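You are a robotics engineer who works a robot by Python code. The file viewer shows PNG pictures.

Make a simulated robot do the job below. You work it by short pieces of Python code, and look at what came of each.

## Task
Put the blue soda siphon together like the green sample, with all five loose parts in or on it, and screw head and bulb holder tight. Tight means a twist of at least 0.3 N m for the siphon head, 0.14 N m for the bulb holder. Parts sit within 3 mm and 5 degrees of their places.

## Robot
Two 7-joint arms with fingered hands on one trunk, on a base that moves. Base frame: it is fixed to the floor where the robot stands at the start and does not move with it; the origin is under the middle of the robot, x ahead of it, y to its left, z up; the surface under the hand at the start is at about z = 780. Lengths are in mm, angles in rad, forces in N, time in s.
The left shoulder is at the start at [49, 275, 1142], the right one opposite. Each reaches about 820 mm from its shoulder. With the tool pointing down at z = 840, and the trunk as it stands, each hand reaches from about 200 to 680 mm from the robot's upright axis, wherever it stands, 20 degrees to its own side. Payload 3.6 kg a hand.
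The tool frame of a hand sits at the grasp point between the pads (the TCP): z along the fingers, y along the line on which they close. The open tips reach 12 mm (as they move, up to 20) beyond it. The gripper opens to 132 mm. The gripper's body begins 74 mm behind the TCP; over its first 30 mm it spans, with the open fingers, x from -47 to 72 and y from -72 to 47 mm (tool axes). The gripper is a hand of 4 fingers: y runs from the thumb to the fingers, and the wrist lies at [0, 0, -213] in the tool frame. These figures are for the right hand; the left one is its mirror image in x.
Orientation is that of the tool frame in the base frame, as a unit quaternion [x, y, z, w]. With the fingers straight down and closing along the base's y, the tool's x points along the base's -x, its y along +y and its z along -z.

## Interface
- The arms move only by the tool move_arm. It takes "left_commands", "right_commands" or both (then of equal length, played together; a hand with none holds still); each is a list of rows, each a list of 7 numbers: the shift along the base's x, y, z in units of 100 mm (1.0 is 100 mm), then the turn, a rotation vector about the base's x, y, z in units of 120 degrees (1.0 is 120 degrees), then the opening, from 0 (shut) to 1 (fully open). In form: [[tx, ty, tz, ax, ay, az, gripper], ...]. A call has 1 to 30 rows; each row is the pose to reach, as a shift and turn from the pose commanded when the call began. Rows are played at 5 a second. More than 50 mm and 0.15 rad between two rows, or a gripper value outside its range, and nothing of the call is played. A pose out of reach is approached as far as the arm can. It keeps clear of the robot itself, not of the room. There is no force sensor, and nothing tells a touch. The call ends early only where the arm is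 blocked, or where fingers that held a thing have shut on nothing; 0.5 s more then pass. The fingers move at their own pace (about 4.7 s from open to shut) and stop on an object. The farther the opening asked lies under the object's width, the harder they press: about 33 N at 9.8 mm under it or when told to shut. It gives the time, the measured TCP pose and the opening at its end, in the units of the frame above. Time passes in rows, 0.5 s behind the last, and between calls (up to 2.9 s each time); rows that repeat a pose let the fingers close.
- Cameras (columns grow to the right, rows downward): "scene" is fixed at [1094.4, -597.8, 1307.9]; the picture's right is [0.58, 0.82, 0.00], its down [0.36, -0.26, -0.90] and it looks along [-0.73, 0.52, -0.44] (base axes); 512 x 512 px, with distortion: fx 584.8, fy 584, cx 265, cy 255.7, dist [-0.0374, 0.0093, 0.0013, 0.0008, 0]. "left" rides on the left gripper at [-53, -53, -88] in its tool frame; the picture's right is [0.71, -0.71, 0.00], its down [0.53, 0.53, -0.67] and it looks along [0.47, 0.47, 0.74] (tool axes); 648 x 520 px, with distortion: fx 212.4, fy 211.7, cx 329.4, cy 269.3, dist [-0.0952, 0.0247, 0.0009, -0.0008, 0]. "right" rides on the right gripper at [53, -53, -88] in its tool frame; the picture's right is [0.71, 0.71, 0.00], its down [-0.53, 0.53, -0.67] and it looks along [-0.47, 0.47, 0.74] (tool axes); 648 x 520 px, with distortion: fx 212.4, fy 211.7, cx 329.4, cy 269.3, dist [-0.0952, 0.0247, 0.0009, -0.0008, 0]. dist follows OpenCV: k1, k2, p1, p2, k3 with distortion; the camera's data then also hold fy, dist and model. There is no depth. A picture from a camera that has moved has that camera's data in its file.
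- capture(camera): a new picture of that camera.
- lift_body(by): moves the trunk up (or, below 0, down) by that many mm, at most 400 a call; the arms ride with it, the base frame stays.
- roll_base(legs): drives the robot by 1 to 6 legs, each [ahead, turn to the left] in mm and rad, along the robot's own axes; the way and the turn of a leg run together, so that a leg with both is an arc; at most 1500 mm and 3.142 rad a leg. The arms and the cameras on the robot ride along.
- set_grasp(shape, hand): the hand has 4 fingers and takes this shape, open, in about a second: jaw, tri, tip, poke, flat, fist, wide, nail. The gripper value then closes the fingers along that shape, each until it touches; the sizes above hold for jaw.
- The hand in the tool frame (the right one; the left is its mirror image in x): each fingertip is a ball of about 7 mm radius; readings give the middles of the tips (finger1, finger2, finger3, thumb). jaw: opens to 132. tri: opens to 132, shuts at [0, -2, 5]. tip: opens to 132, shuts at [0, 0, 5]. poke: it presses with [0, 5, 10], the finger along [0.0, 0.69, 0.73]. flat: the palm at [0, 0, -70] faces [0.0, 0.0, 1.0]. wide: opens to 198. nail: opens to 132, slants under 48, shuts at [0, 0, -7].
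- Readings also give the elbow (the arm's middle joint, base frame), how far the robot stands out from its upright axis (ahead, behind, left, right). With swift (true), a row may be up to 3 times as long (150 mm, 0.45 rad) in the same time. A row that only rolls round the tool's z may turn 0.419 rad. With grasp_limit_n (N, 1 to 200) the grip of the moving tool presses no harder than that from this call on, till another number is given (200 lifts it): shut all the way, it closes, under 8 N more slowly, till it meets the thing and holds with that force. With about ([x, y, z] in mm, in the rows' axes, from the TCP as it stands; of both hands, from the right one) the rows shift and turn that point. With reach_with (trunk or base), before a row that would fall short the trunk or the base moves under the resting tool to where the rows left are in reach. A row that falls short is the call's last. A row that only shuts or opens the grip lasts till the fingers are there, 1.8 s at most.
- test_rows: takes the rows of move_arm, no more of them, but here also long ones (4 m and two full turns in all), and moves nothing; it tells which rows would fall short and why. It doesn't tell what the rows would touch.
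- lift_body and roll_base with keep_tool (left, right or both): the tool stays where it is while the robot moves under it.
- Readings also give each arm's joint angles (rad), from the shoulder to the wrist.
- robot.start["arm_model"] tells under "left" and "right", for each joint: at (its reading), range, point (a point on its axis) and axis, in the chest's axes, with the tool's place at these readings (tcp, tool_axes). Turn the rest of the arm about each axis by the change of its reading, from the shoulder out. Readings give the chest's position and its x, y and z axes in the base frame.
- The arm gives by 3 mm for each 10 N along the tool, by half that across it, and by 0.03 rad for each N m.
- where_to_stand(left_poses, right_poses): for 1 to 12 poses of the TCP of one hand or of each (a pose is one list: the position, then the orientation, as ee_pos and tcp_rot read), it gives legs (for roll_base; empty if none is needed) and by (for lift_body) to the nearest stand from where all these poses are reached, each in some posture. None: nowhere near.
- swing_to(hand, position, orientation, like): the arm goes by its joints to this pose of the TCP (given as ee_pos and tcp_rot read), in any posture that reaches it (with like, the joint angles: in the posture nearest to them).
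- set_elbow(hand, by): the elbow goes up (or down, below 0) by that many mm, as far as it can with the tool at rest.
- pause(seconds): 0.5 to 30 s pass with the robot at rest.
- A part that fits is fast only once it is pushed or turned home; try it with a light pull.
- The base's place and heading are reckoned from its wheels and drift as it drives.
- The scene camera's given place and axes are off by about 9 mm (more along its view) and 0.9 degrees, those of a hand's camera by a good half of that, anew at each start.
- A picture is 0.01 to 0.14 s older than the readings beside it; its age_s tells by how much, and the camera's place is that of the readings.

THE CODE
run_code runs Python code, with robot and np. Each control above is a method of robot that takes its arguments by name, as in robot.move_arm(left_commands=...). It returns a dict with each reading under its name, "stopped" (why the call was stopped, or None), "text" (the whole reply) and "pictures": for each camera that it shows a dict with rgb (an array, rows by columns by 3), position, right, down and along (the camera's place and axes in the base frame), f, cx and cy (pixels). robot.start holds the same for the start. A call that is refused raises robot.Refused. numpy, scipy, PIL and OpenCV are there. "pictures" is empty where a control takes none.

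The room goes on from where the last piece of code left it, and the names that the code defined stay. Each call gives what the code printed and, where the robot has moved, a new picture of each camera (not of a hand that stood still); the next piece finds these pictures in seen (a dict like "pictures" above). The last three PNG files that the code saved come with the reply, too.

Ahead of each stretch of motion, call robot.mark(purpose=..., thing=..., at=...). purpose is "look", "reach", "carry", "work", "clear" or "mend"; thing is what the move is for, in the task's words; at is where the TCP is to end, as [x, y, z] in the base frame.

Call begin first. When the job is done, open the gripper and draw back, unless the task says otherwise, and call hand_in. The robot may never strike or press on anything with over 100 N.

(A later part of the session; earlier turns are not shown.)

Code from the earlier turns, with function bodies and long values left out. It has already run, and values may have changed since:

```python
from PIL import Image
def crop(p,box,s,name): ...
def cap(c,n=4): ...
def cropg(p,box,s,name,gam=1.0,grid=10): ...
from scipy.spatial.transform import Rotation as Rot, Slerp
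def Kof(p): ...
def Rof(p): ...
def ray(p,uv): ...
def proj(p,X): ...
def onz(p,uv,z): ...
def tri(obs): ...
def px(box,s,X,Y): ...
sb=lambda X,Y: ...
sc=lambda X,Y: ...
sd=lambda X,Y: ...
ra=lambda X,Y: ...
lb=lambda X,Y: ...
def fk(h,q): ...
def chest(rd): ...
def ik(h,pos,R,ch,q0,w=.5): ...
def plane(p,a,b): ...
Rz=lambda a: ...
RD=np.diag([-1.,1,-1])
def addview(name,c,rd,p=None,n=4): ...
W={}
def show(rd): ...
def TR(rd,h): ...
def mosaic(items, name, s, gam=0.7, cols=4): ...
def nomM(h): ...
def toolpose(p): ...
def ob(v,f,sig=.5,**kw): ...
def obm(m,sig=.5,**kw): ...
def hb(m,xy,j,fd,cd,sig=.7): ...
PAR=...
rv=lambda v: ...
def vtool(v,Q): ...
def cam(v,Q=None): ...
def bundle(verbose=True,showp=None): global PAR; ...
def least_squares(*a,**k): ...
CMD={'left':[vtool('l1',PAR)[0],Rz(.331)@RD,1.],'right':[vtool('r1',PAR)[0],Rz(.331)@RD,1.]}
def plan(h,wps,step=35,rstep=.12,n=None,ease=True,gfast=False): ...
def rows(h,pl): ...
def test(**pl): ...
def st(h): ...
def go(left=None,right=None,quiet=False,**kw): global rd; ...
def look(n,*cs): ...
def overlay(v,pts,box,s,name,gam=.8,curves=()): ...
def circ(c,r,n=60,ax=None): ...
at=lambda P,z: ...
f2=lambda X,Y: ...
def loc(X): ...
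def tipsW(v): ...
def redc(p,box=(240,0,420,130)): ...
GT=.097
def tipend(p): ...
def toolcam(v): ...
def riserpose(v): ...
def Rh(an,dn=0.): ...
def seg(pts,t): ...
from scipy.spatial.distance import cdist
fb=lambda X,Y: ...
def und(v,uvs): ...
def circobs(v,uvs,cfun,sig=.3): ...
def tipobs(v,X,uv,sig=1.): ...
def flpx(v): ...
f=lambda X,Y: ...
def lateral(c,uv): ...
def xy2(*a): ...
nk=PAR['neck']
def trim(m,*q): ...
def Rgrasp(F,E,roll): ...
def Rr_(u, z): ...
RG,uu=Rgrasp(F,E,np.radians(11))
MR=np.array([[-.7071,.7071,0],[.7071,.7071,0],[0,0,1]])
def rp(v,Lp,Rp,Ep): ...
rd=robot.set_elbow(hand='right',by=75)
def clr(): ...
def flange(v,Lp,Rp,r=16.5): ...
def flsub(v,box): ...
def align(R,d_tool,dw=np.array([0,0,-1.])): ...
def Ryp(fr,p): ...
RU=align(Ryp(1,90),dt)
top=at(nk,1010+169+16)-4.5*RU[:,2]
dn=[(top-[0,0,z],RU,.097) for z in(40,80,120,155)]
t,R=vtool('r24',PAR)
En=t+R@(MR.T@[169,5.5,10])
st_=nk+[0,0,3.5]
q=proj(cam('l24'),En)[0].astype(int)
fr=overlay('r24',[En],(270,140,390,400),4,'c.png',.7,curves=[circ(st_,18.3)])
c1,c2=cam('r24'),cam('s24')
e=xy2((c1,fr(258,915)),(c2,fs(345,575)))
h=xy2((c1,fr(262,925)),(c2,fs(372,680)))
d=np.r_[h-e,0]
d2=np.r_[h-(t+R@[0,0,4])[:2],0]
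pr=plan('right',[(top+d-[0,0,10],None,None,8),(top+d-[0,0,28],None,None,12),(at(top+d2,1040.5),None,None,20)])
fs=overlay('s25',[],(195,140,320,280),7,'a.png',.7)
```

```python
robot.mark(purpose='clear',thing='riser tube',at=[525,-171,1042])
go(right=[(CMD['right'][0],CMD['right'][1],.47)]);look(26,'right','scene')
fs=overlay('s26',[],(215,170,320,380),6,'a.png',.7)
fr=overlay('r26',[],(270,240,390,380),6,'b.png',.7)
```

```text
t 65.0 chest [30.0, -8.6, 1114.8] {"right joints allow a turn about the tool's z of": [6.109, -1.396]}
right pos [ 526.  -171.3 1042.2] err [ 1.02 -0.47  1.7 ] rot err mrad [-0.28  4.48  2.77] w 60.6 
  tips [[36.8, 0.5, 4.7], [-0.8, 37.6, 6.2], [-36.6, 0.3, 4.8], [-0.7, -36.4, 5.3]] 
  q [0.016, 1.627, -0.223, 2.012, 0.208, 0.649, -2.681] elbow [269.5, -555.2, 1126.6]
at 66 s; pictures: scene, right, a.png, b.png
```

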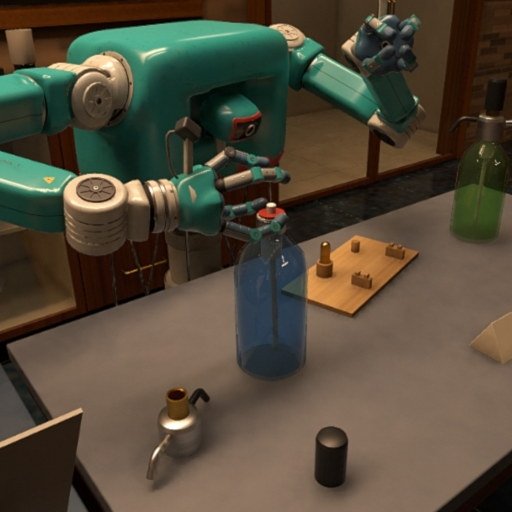

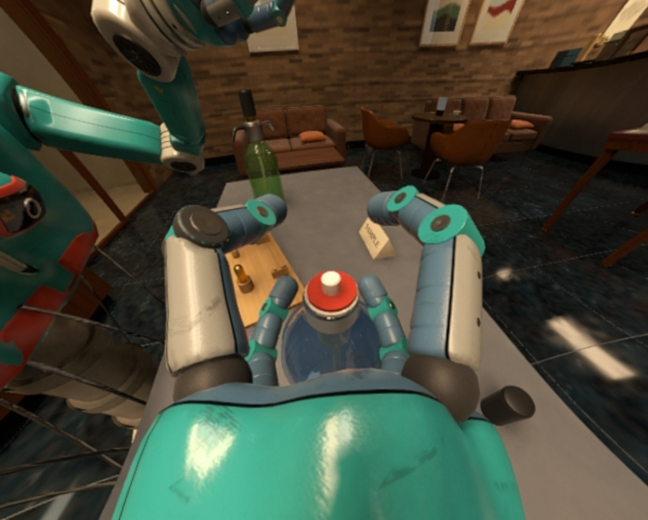

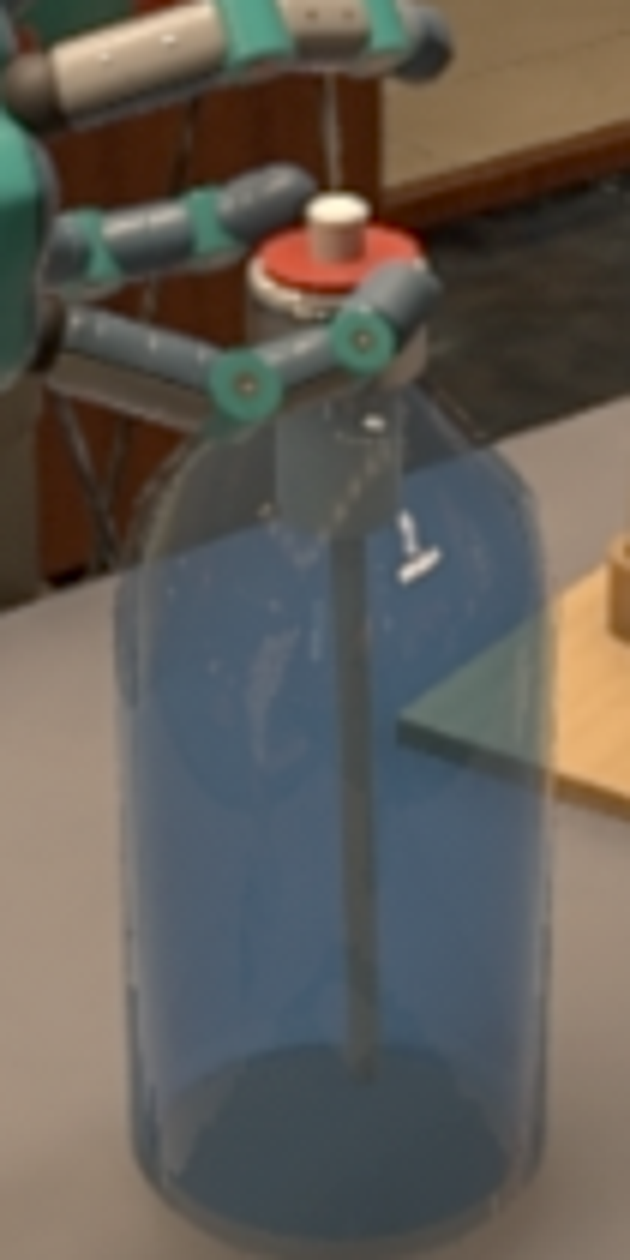

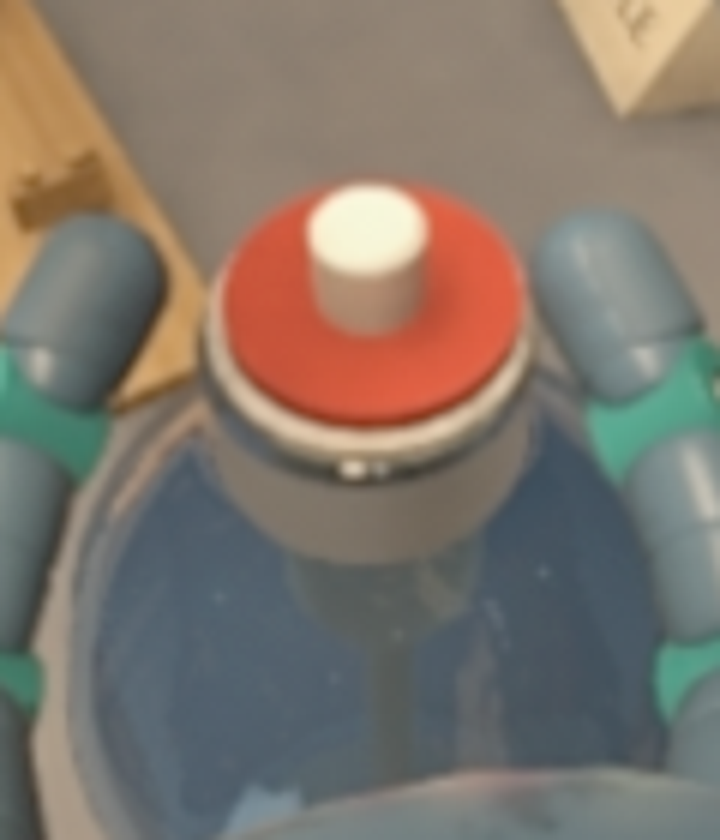

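```python
sk=PAR['sock'];zt=779.5
cv=[circ(sk,12),circ(sk,9.5),circ(at(sk,829),12),circ(at(sk,821),24),circ(at(sk,zt),24)]
hd=PAR['holder'];cv+=[circ(at(hd,zt),18),circ(at(hd,835),18)]
overlay('s0',[],(130,370,370,500),5.5,'a.png',.7,cv)
SM=at(onz(cam('s0'),(473.5,232.5),zt),zt)
cv=[circ(at(SM,zt),50),circ(at(SM,1006.4),19.5),circ(at(SM,990),24),circ(at(SM,1031),24),circ(at(SM,1052),18),circ(at(SM,1108),18)]
fS=overlay('s0',[],(432,70,512,250),7,'b.png',.7,cv)
def roll(R,a): return R@Rz(a)
q0=np.array(rd['left_joint angles']);cc,C=chest(rd)
for anL in(-.6,-.7):
  for ro in(np.pi/2,-np.pi/2):
    RH=roll(Rh(anL,.06),ro);hold=at(nk,884)-14*RH[:,2];pre=hold-85*RH[:,2]+[0,0,10]
    qh,e,pts=ik('left',hold,RH,chest(rd),np.array([1.44,-.2,-1.8,1.06,-.69,-.8,0.]))
    qp,e2,pp=ik('left',pre,RH,chest(rd),qh)
    print(anL,ro,qh,round(e,1),qp,round(e2,1),pp[3].round(),pp[5].round(),'bulb',cdist(seg(pts,hold),[at(PAR['bulb'],857)]).min().round(),cdist(seg(pp,pre),[at(PAR['bulb'],857)]).min().round(),'cam',hold+RH@nomM('left')[0])
```

```text
-0.6 1.5707963267948966 [ 0.54 -0.4  -0.87  1.18 -0.52 -0.31  1.44] 0.0 [ 0.4  -0.16 -1.04  1.66 -0.41 -0.53  1.38] 0.0 [ 92. 222. 834.] [268.   7. 913.] bulb 108.0 118.0 cam [ 399.05 -173.45  890.09]
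-0.6 -1.5707963267948966 [ 1.47 -0.19 -1.81  1.2  -0.47 -0.89 -0.18] 0.0 [ 1.48 -0.   -1.84  1.67 -0.44 -1.16 -0.28] 0.0 [ 281.  259. 1054.] [268.   7. 913.] bulb 102.0 118.0 cam [483.75 -49.65 890.09]
-0.7 1.5707963267948966 [ 0.54 -0.39 -0.81  1.19  0.03 -0.25  0.88] 0.0 [ 0.34 -0.18 -0.91  1.66  0.04 -0.45  0.87] 0.0 [ 80. 216. 830.] [287.  32. 913.] bulb 89.0 97.0 cam [ 399.22 -160.84  890.09]
-0.7 -1.5707963267948966 [ 1.48 -0.15 -1.83  1.2  -0.58 -0.78 -0.08] 0.0 [ 1.51  0.06 -1.86  1.67 -0.53 -1.03 -0.2 ] 0.0 [ 284.  278. 1065.] [287.  32. 913.] bulb 88.0 97.0 cam [495.85 -46.12 890.09]
at 66 s; pictures: a.png, b.png
```

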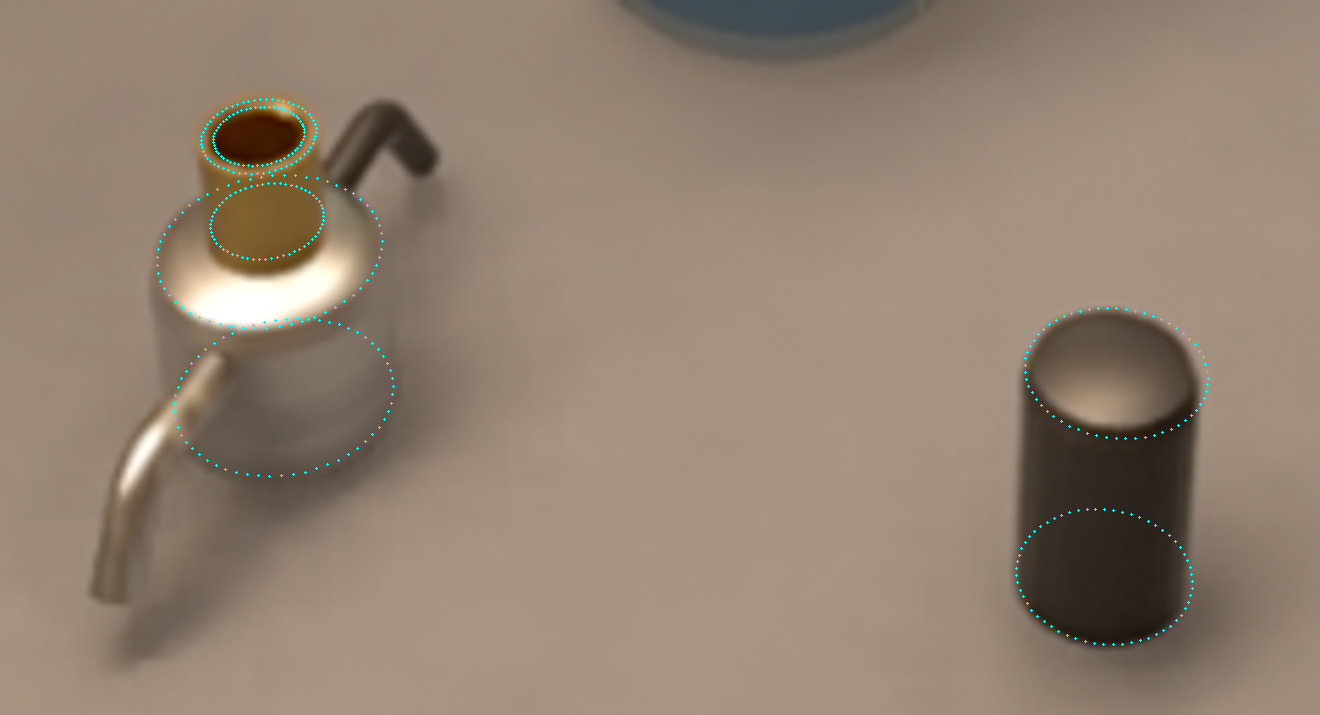

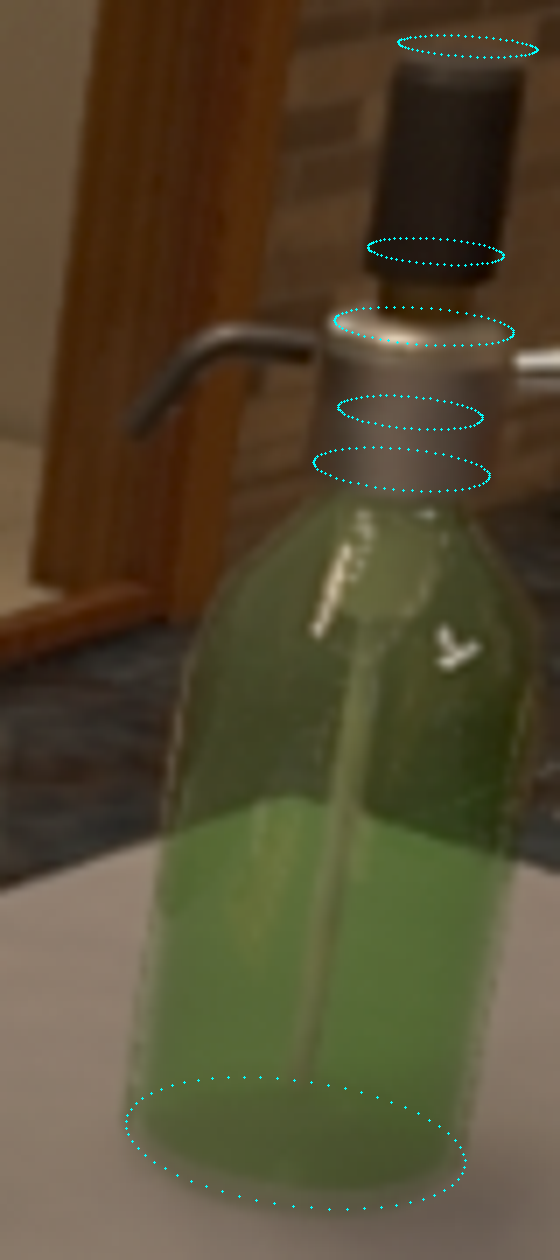

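```python
anL=-.65;RH=roll(Rh(anL,.05),-np.pi/2);hold=at(nk,884)-14*RH[:,2];pre=hold-80*RH[:,2]+[0,0,15]
qp,e2,pp=ik('left',pre,RH,chest(rd),np.array([1.49,0.03,-1.85,1.67,-0.48,-1.1,-0.24]));print(qp,pre)
for k in np.linspace(0,1,11):
    p,R,pts=fk('left',q0+(qp-q0)*k);p=C@p+cc;pts=pts@C.T+cc;A=seg(pts,p)
    print(round(k,1),p.round(),(C@R)[:,2],pts[3].round(),pts[5].round(),'bottle',cdist(A,np.linspace(at(nk,790),at(nk,1025),12)).min().round(),'sample',cdist(A,np.linspace(at(SM,800),at(SM,1105),12)).min().round())
RHd=Rz(np.radians(258.3))@RD
c=CMD['right'][0];R0=CMD['right'][1];SL=Slerp([0,1],Rot.from_matrix([R0,RHd]));print(Rot.from_matrix(RHd@R0.T).magnitude())
pr=plan('right',[(c-45*R0[:,2]+[0,0,8],None,None,18),([570,-320,975],SL(.7).as_matrix(),.55),(at(sk,885),RHd,.56)],step=32,rstep=.135)
print(len(pr));test(right=pr+[(at(sk,812),RHd,.56)])
q=np.array(rd['right_joint angles'])
for p in pr[::2]+[(at(sk,812),RHd,.56)]:
    q,e,pts=ik('right',p[0],p[1],chest(rd),q);print(q,round(e,1),pts[3].round(),pts[5].round(),p[0].round())
print('sheet corner',tri([(cam('s0'),(81.5,409)),(cam('r16'),(624,404))]),tri([(cam('r0'),(166,153)),(cam('r16'),(454,251))]),tri([(cam('s0'),(81.5,409)),(cam('r0'),(23,288))]))
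```

```text
[ 1.5   0.02 -1.84  1.65 -0.49 -1.09 -0.24] [ 450.37 -112.    903.7 ]
0.0 [ 530.   34. 1209.] [ 0.8  -0.57  0.15] [ 249.  364. 1007.] [ 359.  156. 1176.] bottle 274.0 sample 190.0
0.1 [ 484.  -45. 1182.] [ 0.61 -0.79  0.12] [ 255.  353. 1013.] [ 355.  123. 1157.] bottle 204.0 sample 190.0
0.2 [ 434. -101. 1161.] [ 0.4  -0.91  0.12] [ 260.  342. 1018.] [ 349.   93. 1135.] bottle 177.0 sample 192.0
0.3 [ 389. -138. 1144.] [ 0.22 -0.96  0.16] [ 265.  332. 1024.] [ 341.   67. 1111.] bottle 183.0 sample 195.0
0.4 [ 358. -161. 1131.] [ 0.12 -0.97  0.22] [ 269.  322. 1029.] [ 332.   45. 1084.] bottle 198.0 sample 199.0
0.5 [ 345. -176. 1116.] [ 0.11 -0.95  0.28] [ 272.  312. 1034.] [ 322.   27. 1057.] bottle 202.0 sample 203.0
0.6 [ 349. -184. 1094.] [ 0.17 -0.93  0.31] [ 275.  302. 1039.] [ 312.   15. 1028.] bottle 190.0 sample 208.0
0.7 [ 367. -185. 1061.] [ 0.3  -0.91  0.29] [ 278.  292. 1045.] [302.   8. 999.] bottle 163.0 sample 213.0
0.8 [ 393. -177. 1016.] [ 0.47 -0.86  0.22] [ 280.  283. 1050.] [293.   6. 970.] bottle 132.0 sample 219.0
0.9 [ 423. -153.  961.] [ 0.64 -0.76  0.09] [ 281.  275. 1055.] [286.   9. 941.] bottle 103.0 sample 225.0
1.0 [ 450. -112.  904.] [ 0.8  -0.6  -0.05] [ 283.  267. 1060.] [281.  17. 914.] bottle 94.0 sample 231.0
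1.6815945164864372
19
right hand would fall short: row 20 (row 20: joint 1, 2 at its end (1 is at the shoulder); short by 20.0 mm and 0.0 rad; another posture of the arm reaches the last pose; with reach_with the robot looks for a place from which the rows are in reach)
right fingertips at the last pose, as now bent (base frame): [[597.0, -316.0, 809.0], [626.0, -359.0, 808.0], [582.0, -388.0, 809.0], [553.0, -344.0, 809.0]]
[-0.    1.62 -0.22  2.01  0.21  0.66 -2.69] 0.0 [ 268. -556. 1125.] [ 488. -383. 1050.] [ 524. -174. 1042.]
[-0.19  1.67 -0.05  1.98  0.26  0.74 -2.72] 0.0 [ 253. -560. 1140.] [ 483. -406. 1057.] [ 519. -196. 1048.]
[-0.41  1.72  0.17  1.91  0.17  0.85 -2.65] 0.0 [ 243. -562. 1160.] [ 489. -435. 1076.] [ 518. -225. 1050.]
[-0.47  1.83  0.25  1.79 -0.02  0.98 -2.56] 0.0 [ 253. -551. 1192.] [ 513. -451. 1114.] [ 526. -251. 1042.]
[-0.54  2.02  0.25  1.66 -0.06  1.08 -2.64] 0.0 [ 275. -524. 1236.] [ 539. -453. 1143.] [ 539. -274. 1026.]
[-0.64  2.18  0.26  1.56 -0.12  1.12 -2.72] 0.0 [ 298. -492. 1265.] [ 563. -442. 1160.] [ 554. -296. 1006.]
[-0.71  2.31  0.25  1.5  -0.23  1.1  -2.77] 0.0 [ 318. -461. 1283.] [ 579. -422. 1165.] [ 567. -315.  981.]
[-0.77  2.44  0.22  1.5  -0.35  1.   -2.8 ] 0.0 [ 337. -429. 1292.] [ 587. -393. 1152.] [ 578. -333.  948.]
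[-0.88  2.57  0.22  1.53 -0.48  0.85 -2.76] 0.0 [ 360. -396. 1288.] [ 590. -363. 1115.] [ 586. -347.  903.]
[-0.95  2.57  0.29  1.53 -0.63  0.82 -2.67] 0.0 [ 367. -396. 1278.] [ 589. -352. 1098.] [ 589. -352.  885.]
[-1.15  2.57  0.38  1.55 -0.72  0.63 -2.61] 13.3 [ 383. -399. 1245.] [ 574. -355. 1033.] [ 589. -352.  812.]
sheet corner (array([ 722.16, -517.02, 1064.5 ]), array([56.08, 56.08])) (array([ 630.74, -509.74,  787.3 ]), array([1.91, 1.91])) (array([ 782.93, -506.21, 1044.78]), array([0.71, 0.71]))
at 66 s; pictures: scene
```

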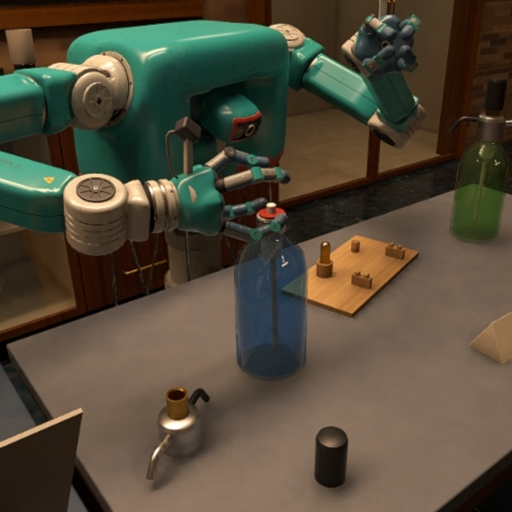

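```python
back=c-48*R0[:,2]+[0,0,6]
qa,e,_=ik('right',back,R0,chest(rd),np.array(rd['right_joint angles']))
hv=at(sk,890)
qb,e,pts=ik('right',hv,RHd,chest(rd),np.array([1.05,1.45,-1.15,1.65,-1.5,1.35,-2.2]));print(qa,qb,e)
for k in np.linspace(0,1,11):
    p,R,pts=fk('right',qa+(qb-qa)*k);p=C@p+cc;pts=pts@C.T+cc;A=seg(pts,p)
    print(round(k,1),p.round(),(C@R)[:,2],pts[3].round(),pts[5].round(),'bottle',cdist(A,np.linspace(at(nk,790),at(nk,1025),12)).min().round(),'cam',(p+C@R@[62,-62,-100]).round())
```

```text
[-0.34  1.64  0.11  1.95  0.19  0.8  -2.66] [ 1.03  1.58 -1.14  1.68 -1.46  1.36 -2.27] 0.00024919533195746853
0.0 [ 517. -218. 1048.] [ 0.17  0.98 -0.04] [ 239. -566. 1135.] [ 481. -428. 1057.] bottle 55.0 cam [ 503. -313. 1140.]
0.1 [ 509. -212. 1027.] [ 0.08  0.99 -0.13] [ 250. -562. 1130.] [ 492. -422. 1055.] bottle 46.0 cam [ 498. -299. 1127.]
0.2 [ 502. -209. 1003.] [-0.01  0.97 -0.24] [ 262. -558. 1126.] [ 503. -416. 1054.] bottle 46.0 cam [ 494. -286. 1112.]
0.3 [ 499. -210.  978.] [-0.08  0.93 -0.36] [ 274. -553. 1124.] [ 515. -409. 1054.] bottle 49.0 cam [ 492. -274. 1095.]
0.4 [ 499. -216.  953.] [-0.13  0.87 -0.48] [ 286. -547. 1124.] [ 527. -401. 1056.] bottle 55.0 cam [ 491. -264. 1077.]
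0.5 [ 503. -227.  929.] [-0.17  0.77 -0.61] [ 299. -541. 1125.] [ 538. -392. 1059.] bottle 63.0 cam [ 492. -257. 1059.]
0.6 [ 512. -244.  909.] [-0.18  0.66 -0.73] [ 311. -534. 1129.] [ 550. -384. 1065.] bottle 77.0 cam [ 495. -254. 1040.]
0.7 [ 525. -265.  893.] [-0.17  0.52 -0.84] [ 322. -527. 1134.] [ 560. -375. 1071.] bottle 96.0 cam [ 502. -254. 1023.]
0.8 [ 543. -290.  883.] [-0.13  0.36 -0.92] [ 332. -519. 1141.] [ 571. -367. 1080.] bottle 123.0 cam [ 512. -258. 1008.]
0.9 [ 565. -320.  882.] [-0.07  0.18 -0.98] [ 342. -512. 1150.] [ 580. -359. 1091.] bottle 156.0 cam [ 525. -266.  997.]
1.0 [ 589. -352.  890.] [-0. -0. -1.] [ 350. -504. 1160.] [ 589. -352. 1103.] bottle 194.0 cam [ 541. -278.  990.]
at 66 s; pictures: none, as the robot has not moved
```

```python
cands={}
for nm,w in dict(a=[(back+[6,0,-4],None,None,18),([558,-292,945],SL(.45).as_matrix(),.5),(hv,RHd,.56)],
                 b=[(back+[10,3,-4],None,None,18),([560,-262,1000],SL(.12).as_matrix(),.5),([588,-305,920],SL(.5).as_matrix(),.5),(hv,RHd,.56)]).items():
    pr=plan('right',w,step=30,rstep=.135);cands[nm]=pr;print(nm,len(pr));test(right=pr+[(at(sk,812),RHd,.56)])
    q=np.array(rd['right_joint angles'])
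    for i,p in enumerate(pr):
        q,e,pts=ik('right',p[0],p[1],chest(rd),q)
        if i%2==0:print(q,round(e,1),pts[3].round(),pts[5].round(),p[0].round(),np.linalg.norm((p[0]-nk)[:2]).round())
```

```text
a 19
every row is in reach
right fingertips at the last pose, as now bent (base frame): [[597.0, -316.0, 809.0], [626.0, -359.0, 808.0], [582.0, -388.0, 809.0], [553.0, -344.0, 809.0]]
[ 0.    1.62 -0.22  2.    0.21  0.66 -2.69] 0.0 [ 268. -555. 1124.] [ 489. -383. 1050.] [ 525. -174. 1041.] 5.0
[-0.15  1.67 -0.1   1.97  0.26  0.74 -2.73] 0.0 [ 256. -559. 1139.] [ 487. -407. 1053.] [ 523. -197. 1044.] 28.0
[-0.32  1.75  0.03  1.88  0.24  0.87 -2.73] 0.0 [ 251. -558. 1166.] [ 494. -437. 1066.] [ 524. -228. 1041.] 59.0
[-0.08  1.77 -0.18  1.76 -0.05  0.98 -2.6 ] 0.0 [ 264. -552. 1169.] [ 522. -455. 1080.] [ 535. -255. 1009.] 87.0
[ 0.2   1.68 -0.38  1.65 -0.43  1.09 -2.47] 0.0 [ 283. -548. 1143.] [ 551. -458. 1080.] [ 550. -279.  964.] 113.0
[ 0.38  1.63 -0.49  1.59 -0.73  1.2  -2.4 ] 0.0 [ 300. -539. 1135.] [ 571. -447. 1091.] [ 562. -300.  937.] 136.0
[ 0.53  1.6  -0.57  1.58 -1.    1.29 -2.35] 0.0 [ 316. -531. 1132.] [ 583. -425. 1101.] [ 571. -318.  918.] 156.0
[ 0.64  1.56 -0.65  1.61 -1.26  1.38 -2.31] 0.0 [ 330. -521. 1128.] [ 590. -396. 1105.] [ 580. -335.  902.] 175.0
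[ 0.73  1.52 -0.72  1.65 -1.48  1.47 -2.27] 0.0 [ 343. -512. 1125.] [ 590. -364. 1104.] [ 587. -348.  892.] 189.0
[ 0.76  1.51 -0.75  1.67 -1.56  1.5  -2.26] 0.0 [ 347. -509. 1123.] [ 589. -352. 1103.] [ 589. -352.  890.] 194.0
b 20
every row is in reach
right fingertips at the last pose, as now bent (base frame): [[597.0, -316.0, 809.0], [626.0, -359.0, 808.0], [582.0, -388.0, 809.0], [553.0, -344.0, 809.0]]
[ 0.01  1.62 -0.22  2.    0.21  0.66 -2.69] 0.0 [ 268. -555. 1124.] [ 489. -383. 1050.] [ 525. -173. 1041.] 5.0
[-0.11  1.66 -0.13  1.97  0.25  0.74 -2.72] 0.0 [ 259. -558. 1136.] [ 490. -404. 1053.] [ 526. -194. 1044.] 25.0
[-0.19  1.72 -0.09  1.85  0.23  0.88 -2.72] 0.0 [ 256. -558. 1153.] [ 502. -440. 1057.] [ 533. -230. 1037.] 62.0
[ 0.09  1.63 -0.33  1.63 -0.07  1.03 -2.59] 0.0 [ 276. -552. 1126.] [ 542. -470. 1047.] [ 562. -265.  996.] 103.0
[ 0.31  1.59 -0.48  1.51 -0.38  1.14 -2.51] 0.0 [ 298. -541. 1118.] [ 572. -474. 1056.] [ 577. -284.  959.] 126.0
[ 0.47  1.55 -0.59  1.45 -0.65  1.22 -2.47] 0.0 [ 316. -531. 1115.] [ 592. -462. 1065.] [ 587. -299.  928.] 144.0
[ 0.59  1.56 -0.66  1.47 -0.89  1.27 -2.42] 0.0 [ 326. -524. 1122.] [ 600. -440. 1083.] [ 588. -314.  912.] 159.0
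[ 0.68  1.55 -0.73  1.53 -1.13  1.33 -2.36] 0.0 [ 334. -519. 1129.] [ 601. -411. 1095.] [ 589. -329.  900.] 172.0
[ 0.76  1.54 -0.79  1.61 -1.37  1.4  -2.3 ] 0.0 [ 342. -513. 1132.] [ 596. -377. 1102.] [ 589. -343.  892.] 185.0
[ 0.81  1.53 -0.83  1.67 -1.52  1.45 -2.27] 0.0 [ 347. -509. 1133.] [ 590. -355. 1103.] [ 589. -351.  890.] 193.0
at 66 s; pictures: scene
```

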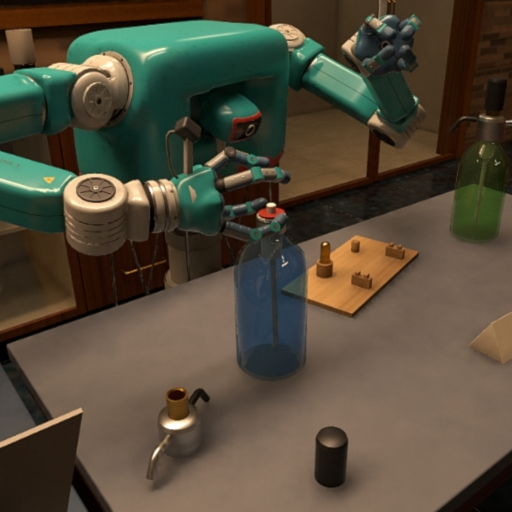

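```python
pr=plan('right',[(back+[4,0,-1],None,None,18),([562,-292,945],SL(.45).as_matrix(),.5),(hv,RHd,.56)],step=30,rstep=.135)
test(right=pr+[(at(sk,812),RHd,.56)])
robot.mark(purpose='reach',thing='siphon head',at=[589,-352,812])
go(right=pr);look(27,'right','scene')
cv=[circ(sk,12.5),circ(sk,9.7),circ(at(sk,826),12.5),circ(at(sk,818),25),circ(at(sk,zt),25)]
fr=overlay('r27',[PAR['lever']],(230,70,430,310),5,'a.png',.7,cv)
fs=overlay('s27',[],(215,170,320,380),6,'b.png',.7,[circ(nk,19.4),circ(nk-[0,0,17],19.4)])
```

```text
every row is in reach
right fingertips at the last pose, as now bent (base frame): [[597.0, -316.0, 809.0], [626.0, -359.0, 808.0], [582.0, -388.0, 809.0], [553.0, -344.0, 809.0]]
t 69.8 chest [28.6, -10.8, 1120.6] {"right joints allow a turn about the tool's z of": [5.236, -0.698]}
right pos [ 590.9 -352.1  892.8] err [ 1.57 -0.37  2.8 ] rot err mrad [ 0.29  2.81 -1.18] w 73.7 
  tips [[43.6, -0.2, 4.2], [0.0, 43.4, 4.6], [-43.4, -0.1, 5.0], [-0.2, -44.3, 4.2]] 
  q [0.756, 1.497, -0.745, 1.667, -1.564, 1.501, -2.257] elbow [347.8, -508.8, 1128.2]
at 70 s; pictures: scene, right, a.png, b.png
```

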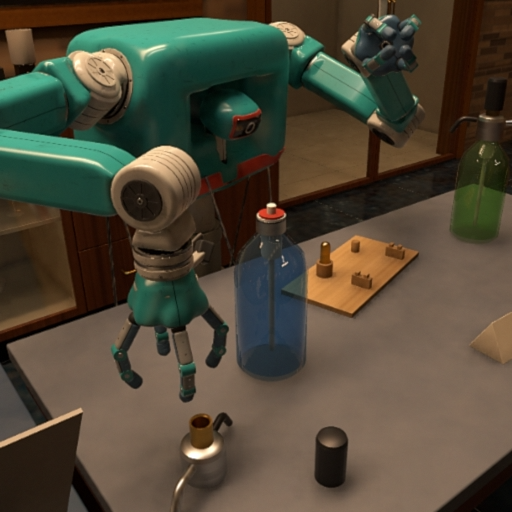

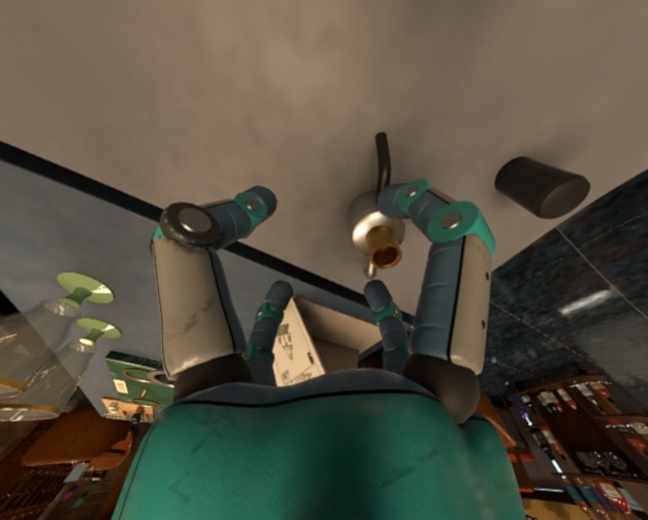

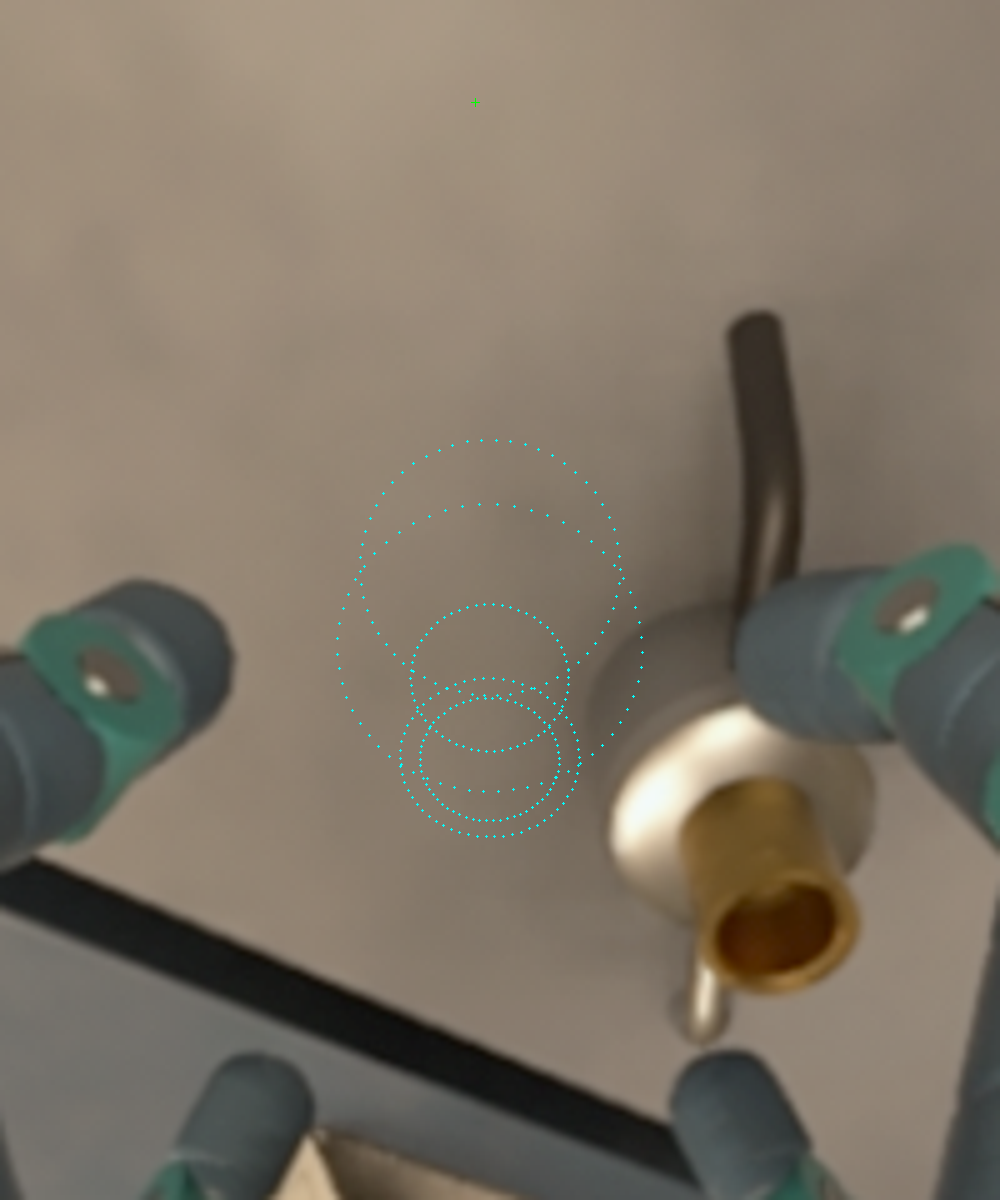

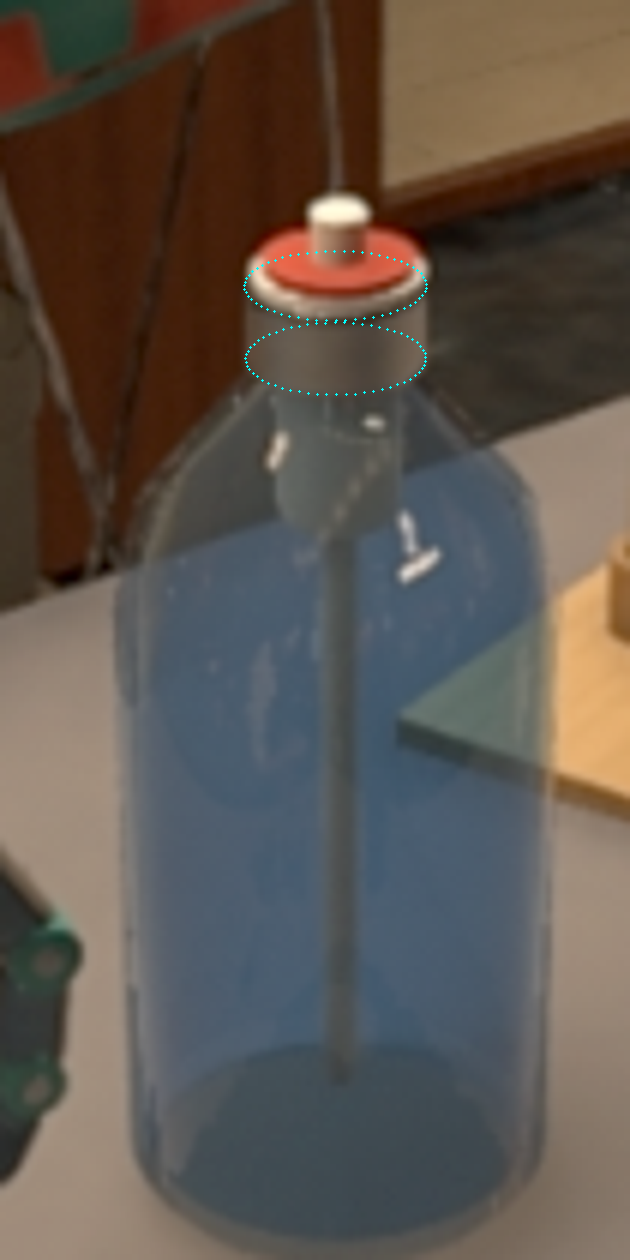

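```python
fs=overlay('s27',[],(160,395,260,512),8,'b.png',.7)
sk2=onz(cam('r27'),fr(780,935),851.9);print(sk2,onz(cam('s27'),(200.5,421.5),851.9),sk)
lv=onz(cam('r27'),fr(755,330),785.2);print(lv,np.degrees(np.arctan2(*(lv-sk2)[1::-1])))
cv=[circ(sk2,12.5),circ(sk2,9.7),circ(at(sk2,826),12.5),circ(at(sk2,818),25),circ(at(sk2,zt),25),circ(at(hd,zt),17.5),circ(at(hd,835),17.5)]
overlay('r27',[],(330,120,600,300),4.5,'a.png',.7,cv);overlay('s27',[],(160,395,360,512),6,'b.png',.7,cv)
d=np.abs(W['s27']['rgb'].astype(int)-W['s0']['rgb']).max(2);Image.fromarray(np.clip(d*4,0,255).astype(np.uint8)).resize((1024,1024)).save('c.png')
```

```text
[ 644.97 -352.78  851.9 ] [ 645.1  -352.45  851.9 ] [ 589.33 -351.73  851.87]
[ 602.3  -290.77  785.2 ] 124.53563728936912
at 70 s; pictures: a.png, b.png, c.png
```

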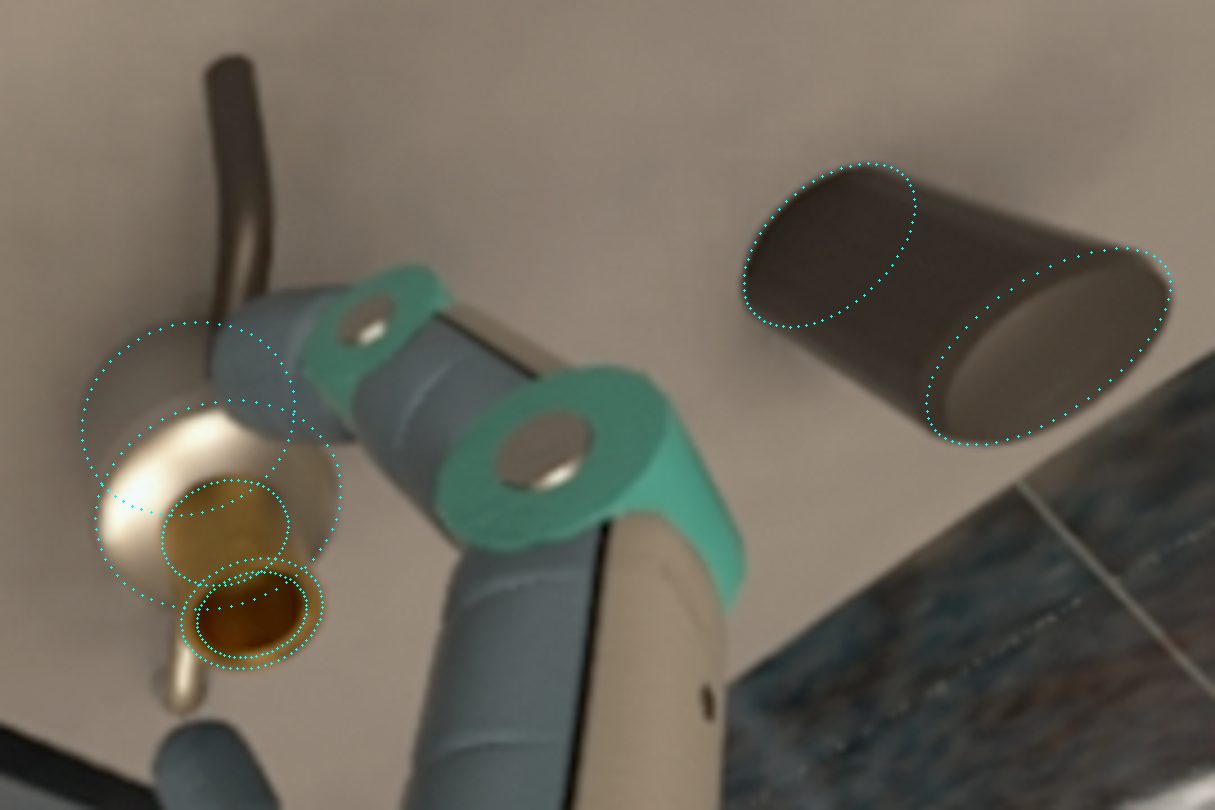

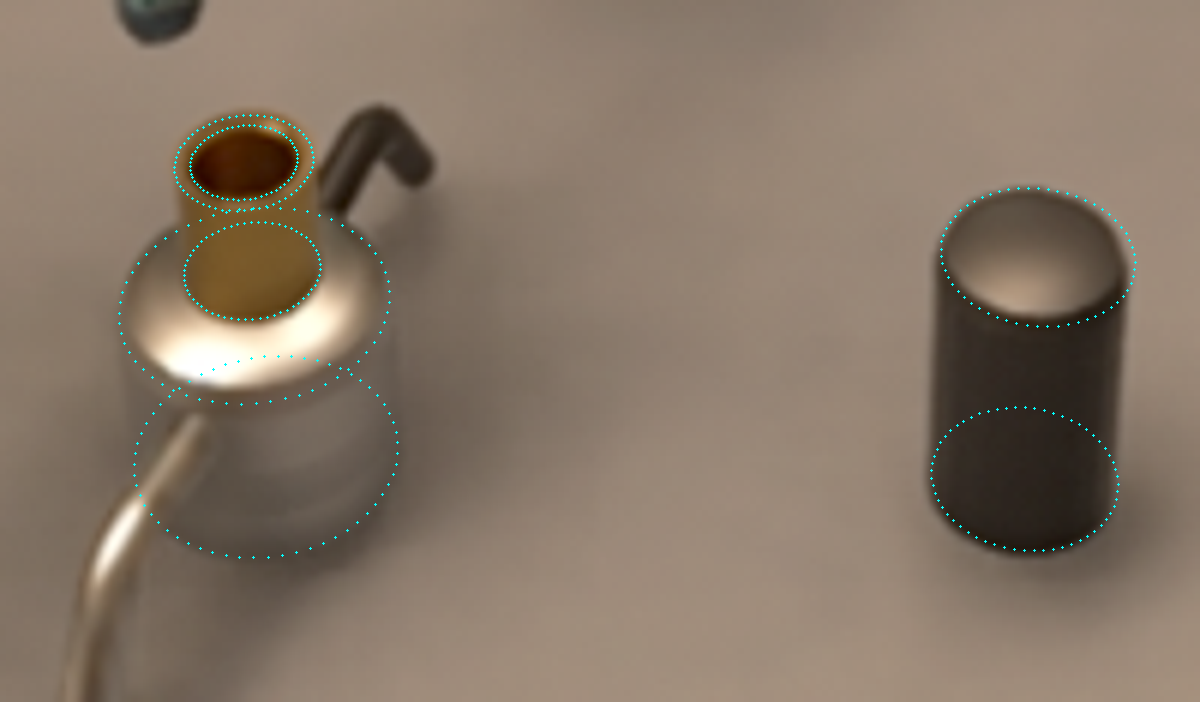

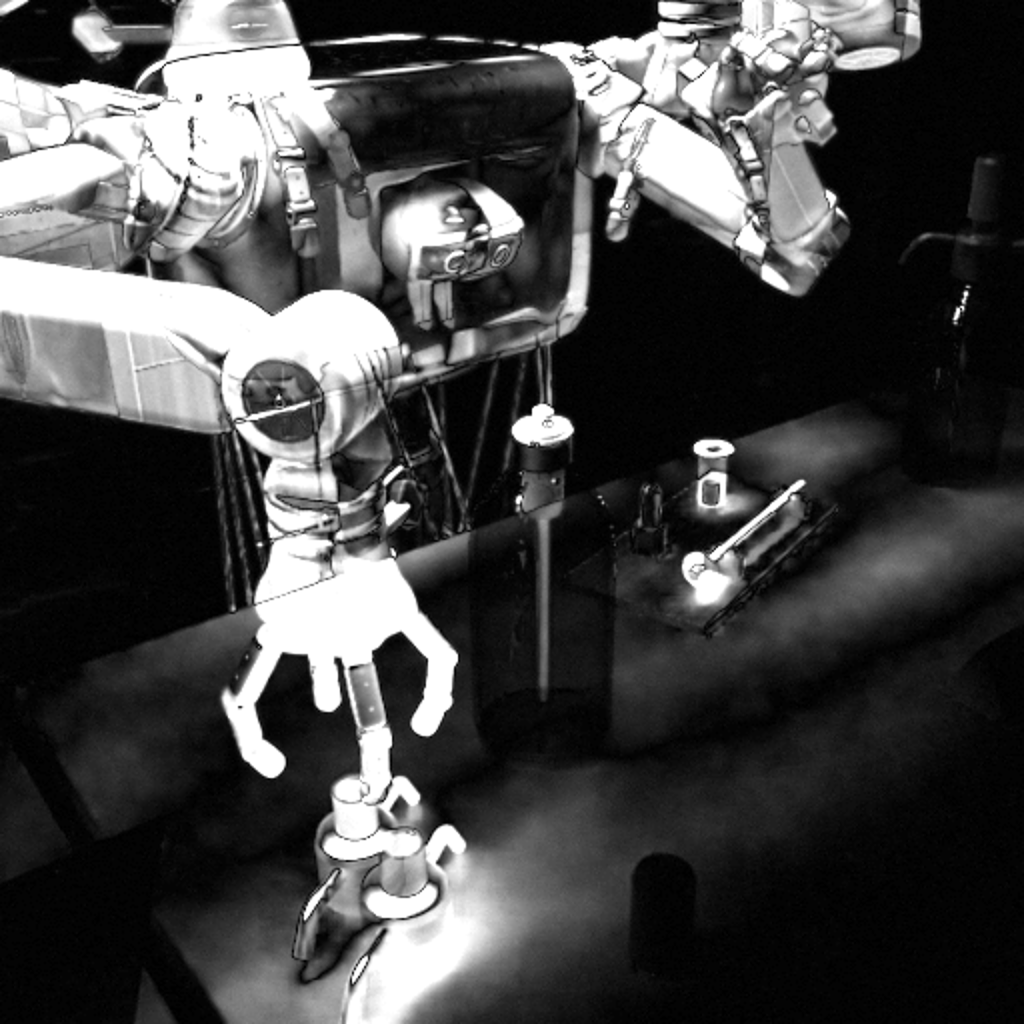

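```python
pre=hold-84*RH[:,2]+[0,0,18]
qp,e2,pp=ik('left',pre,RH,chest(rd),qp)
robot.mark(purpose='reach',thing='blue siphon bottle',at=[float(x) for x in hold])
rd=robot.swing_to(hand='left',position=[float(x) for x in pre],orientation=[float(x) for x in Rot.from_matrix(RH).as_quat()],like=[float(x) for x in qp])
print(rd['stopped'],rd['t']);CMD['left']=[pre.copy(),RH,GT];st('left')
```

```text
None 73.4
left pos [ 447.2 -109.4  906. ] err [ 0.01  0.18 -0.9 ] rot err mrad [1.67 0.61 0.21] w 13.2 
  tips [[-13.1, 0.1, 4.8], [-0.4, 13.1, 4.5], [12.2, -0.3, 4.9], [0.1, -12.7, 5.5]] 
  q [1.546, 0.024, -1.874, 1.682, -0.466, -1.121, -0.202] elbow [285.5, 261.6, 1075.5]
at 73 s; pictures: scene, left
```

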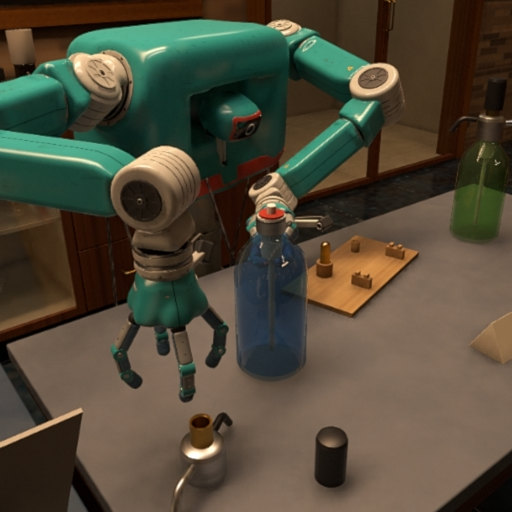

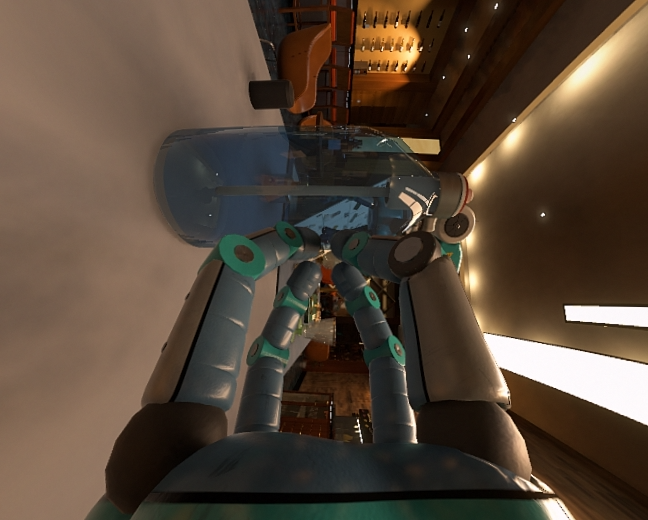

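```python
rd=robot.set_grasp(shape='wide',hand='left');CMD['left'][2]=1.;print(rd['t']);st('left');look(28,'left','scene')
cv=[circ(at(nk,z),49.5,100) for z in(783,820,932,945)]+[circ(nk,19.4),circ(nk-[0,0,17],19.4)]
fl=overlay('l28',[],(130,100,500,280),3.6,'a.png',.7,cv)
```

```text
74.3
left pos [ 447.1 -109.6  906.5] err [-0.09 -0.02 -0.4 ] rot err mrad [0.2  1.9  2.25] w 193.2 
  tips [[-96.7, 0.5, -10.3], [0.5, 98.4, -12.2], [99.5, -0.6, -12.3], [0.0, -100.0, -13.9]] 
  q [1.546, 0.024, -1.873, 1.684, -0.466, -1.121, -0.202] elbow [285.5, 261.6, 1075.5]
at 74 s; pictures: scene, left, a.png
```

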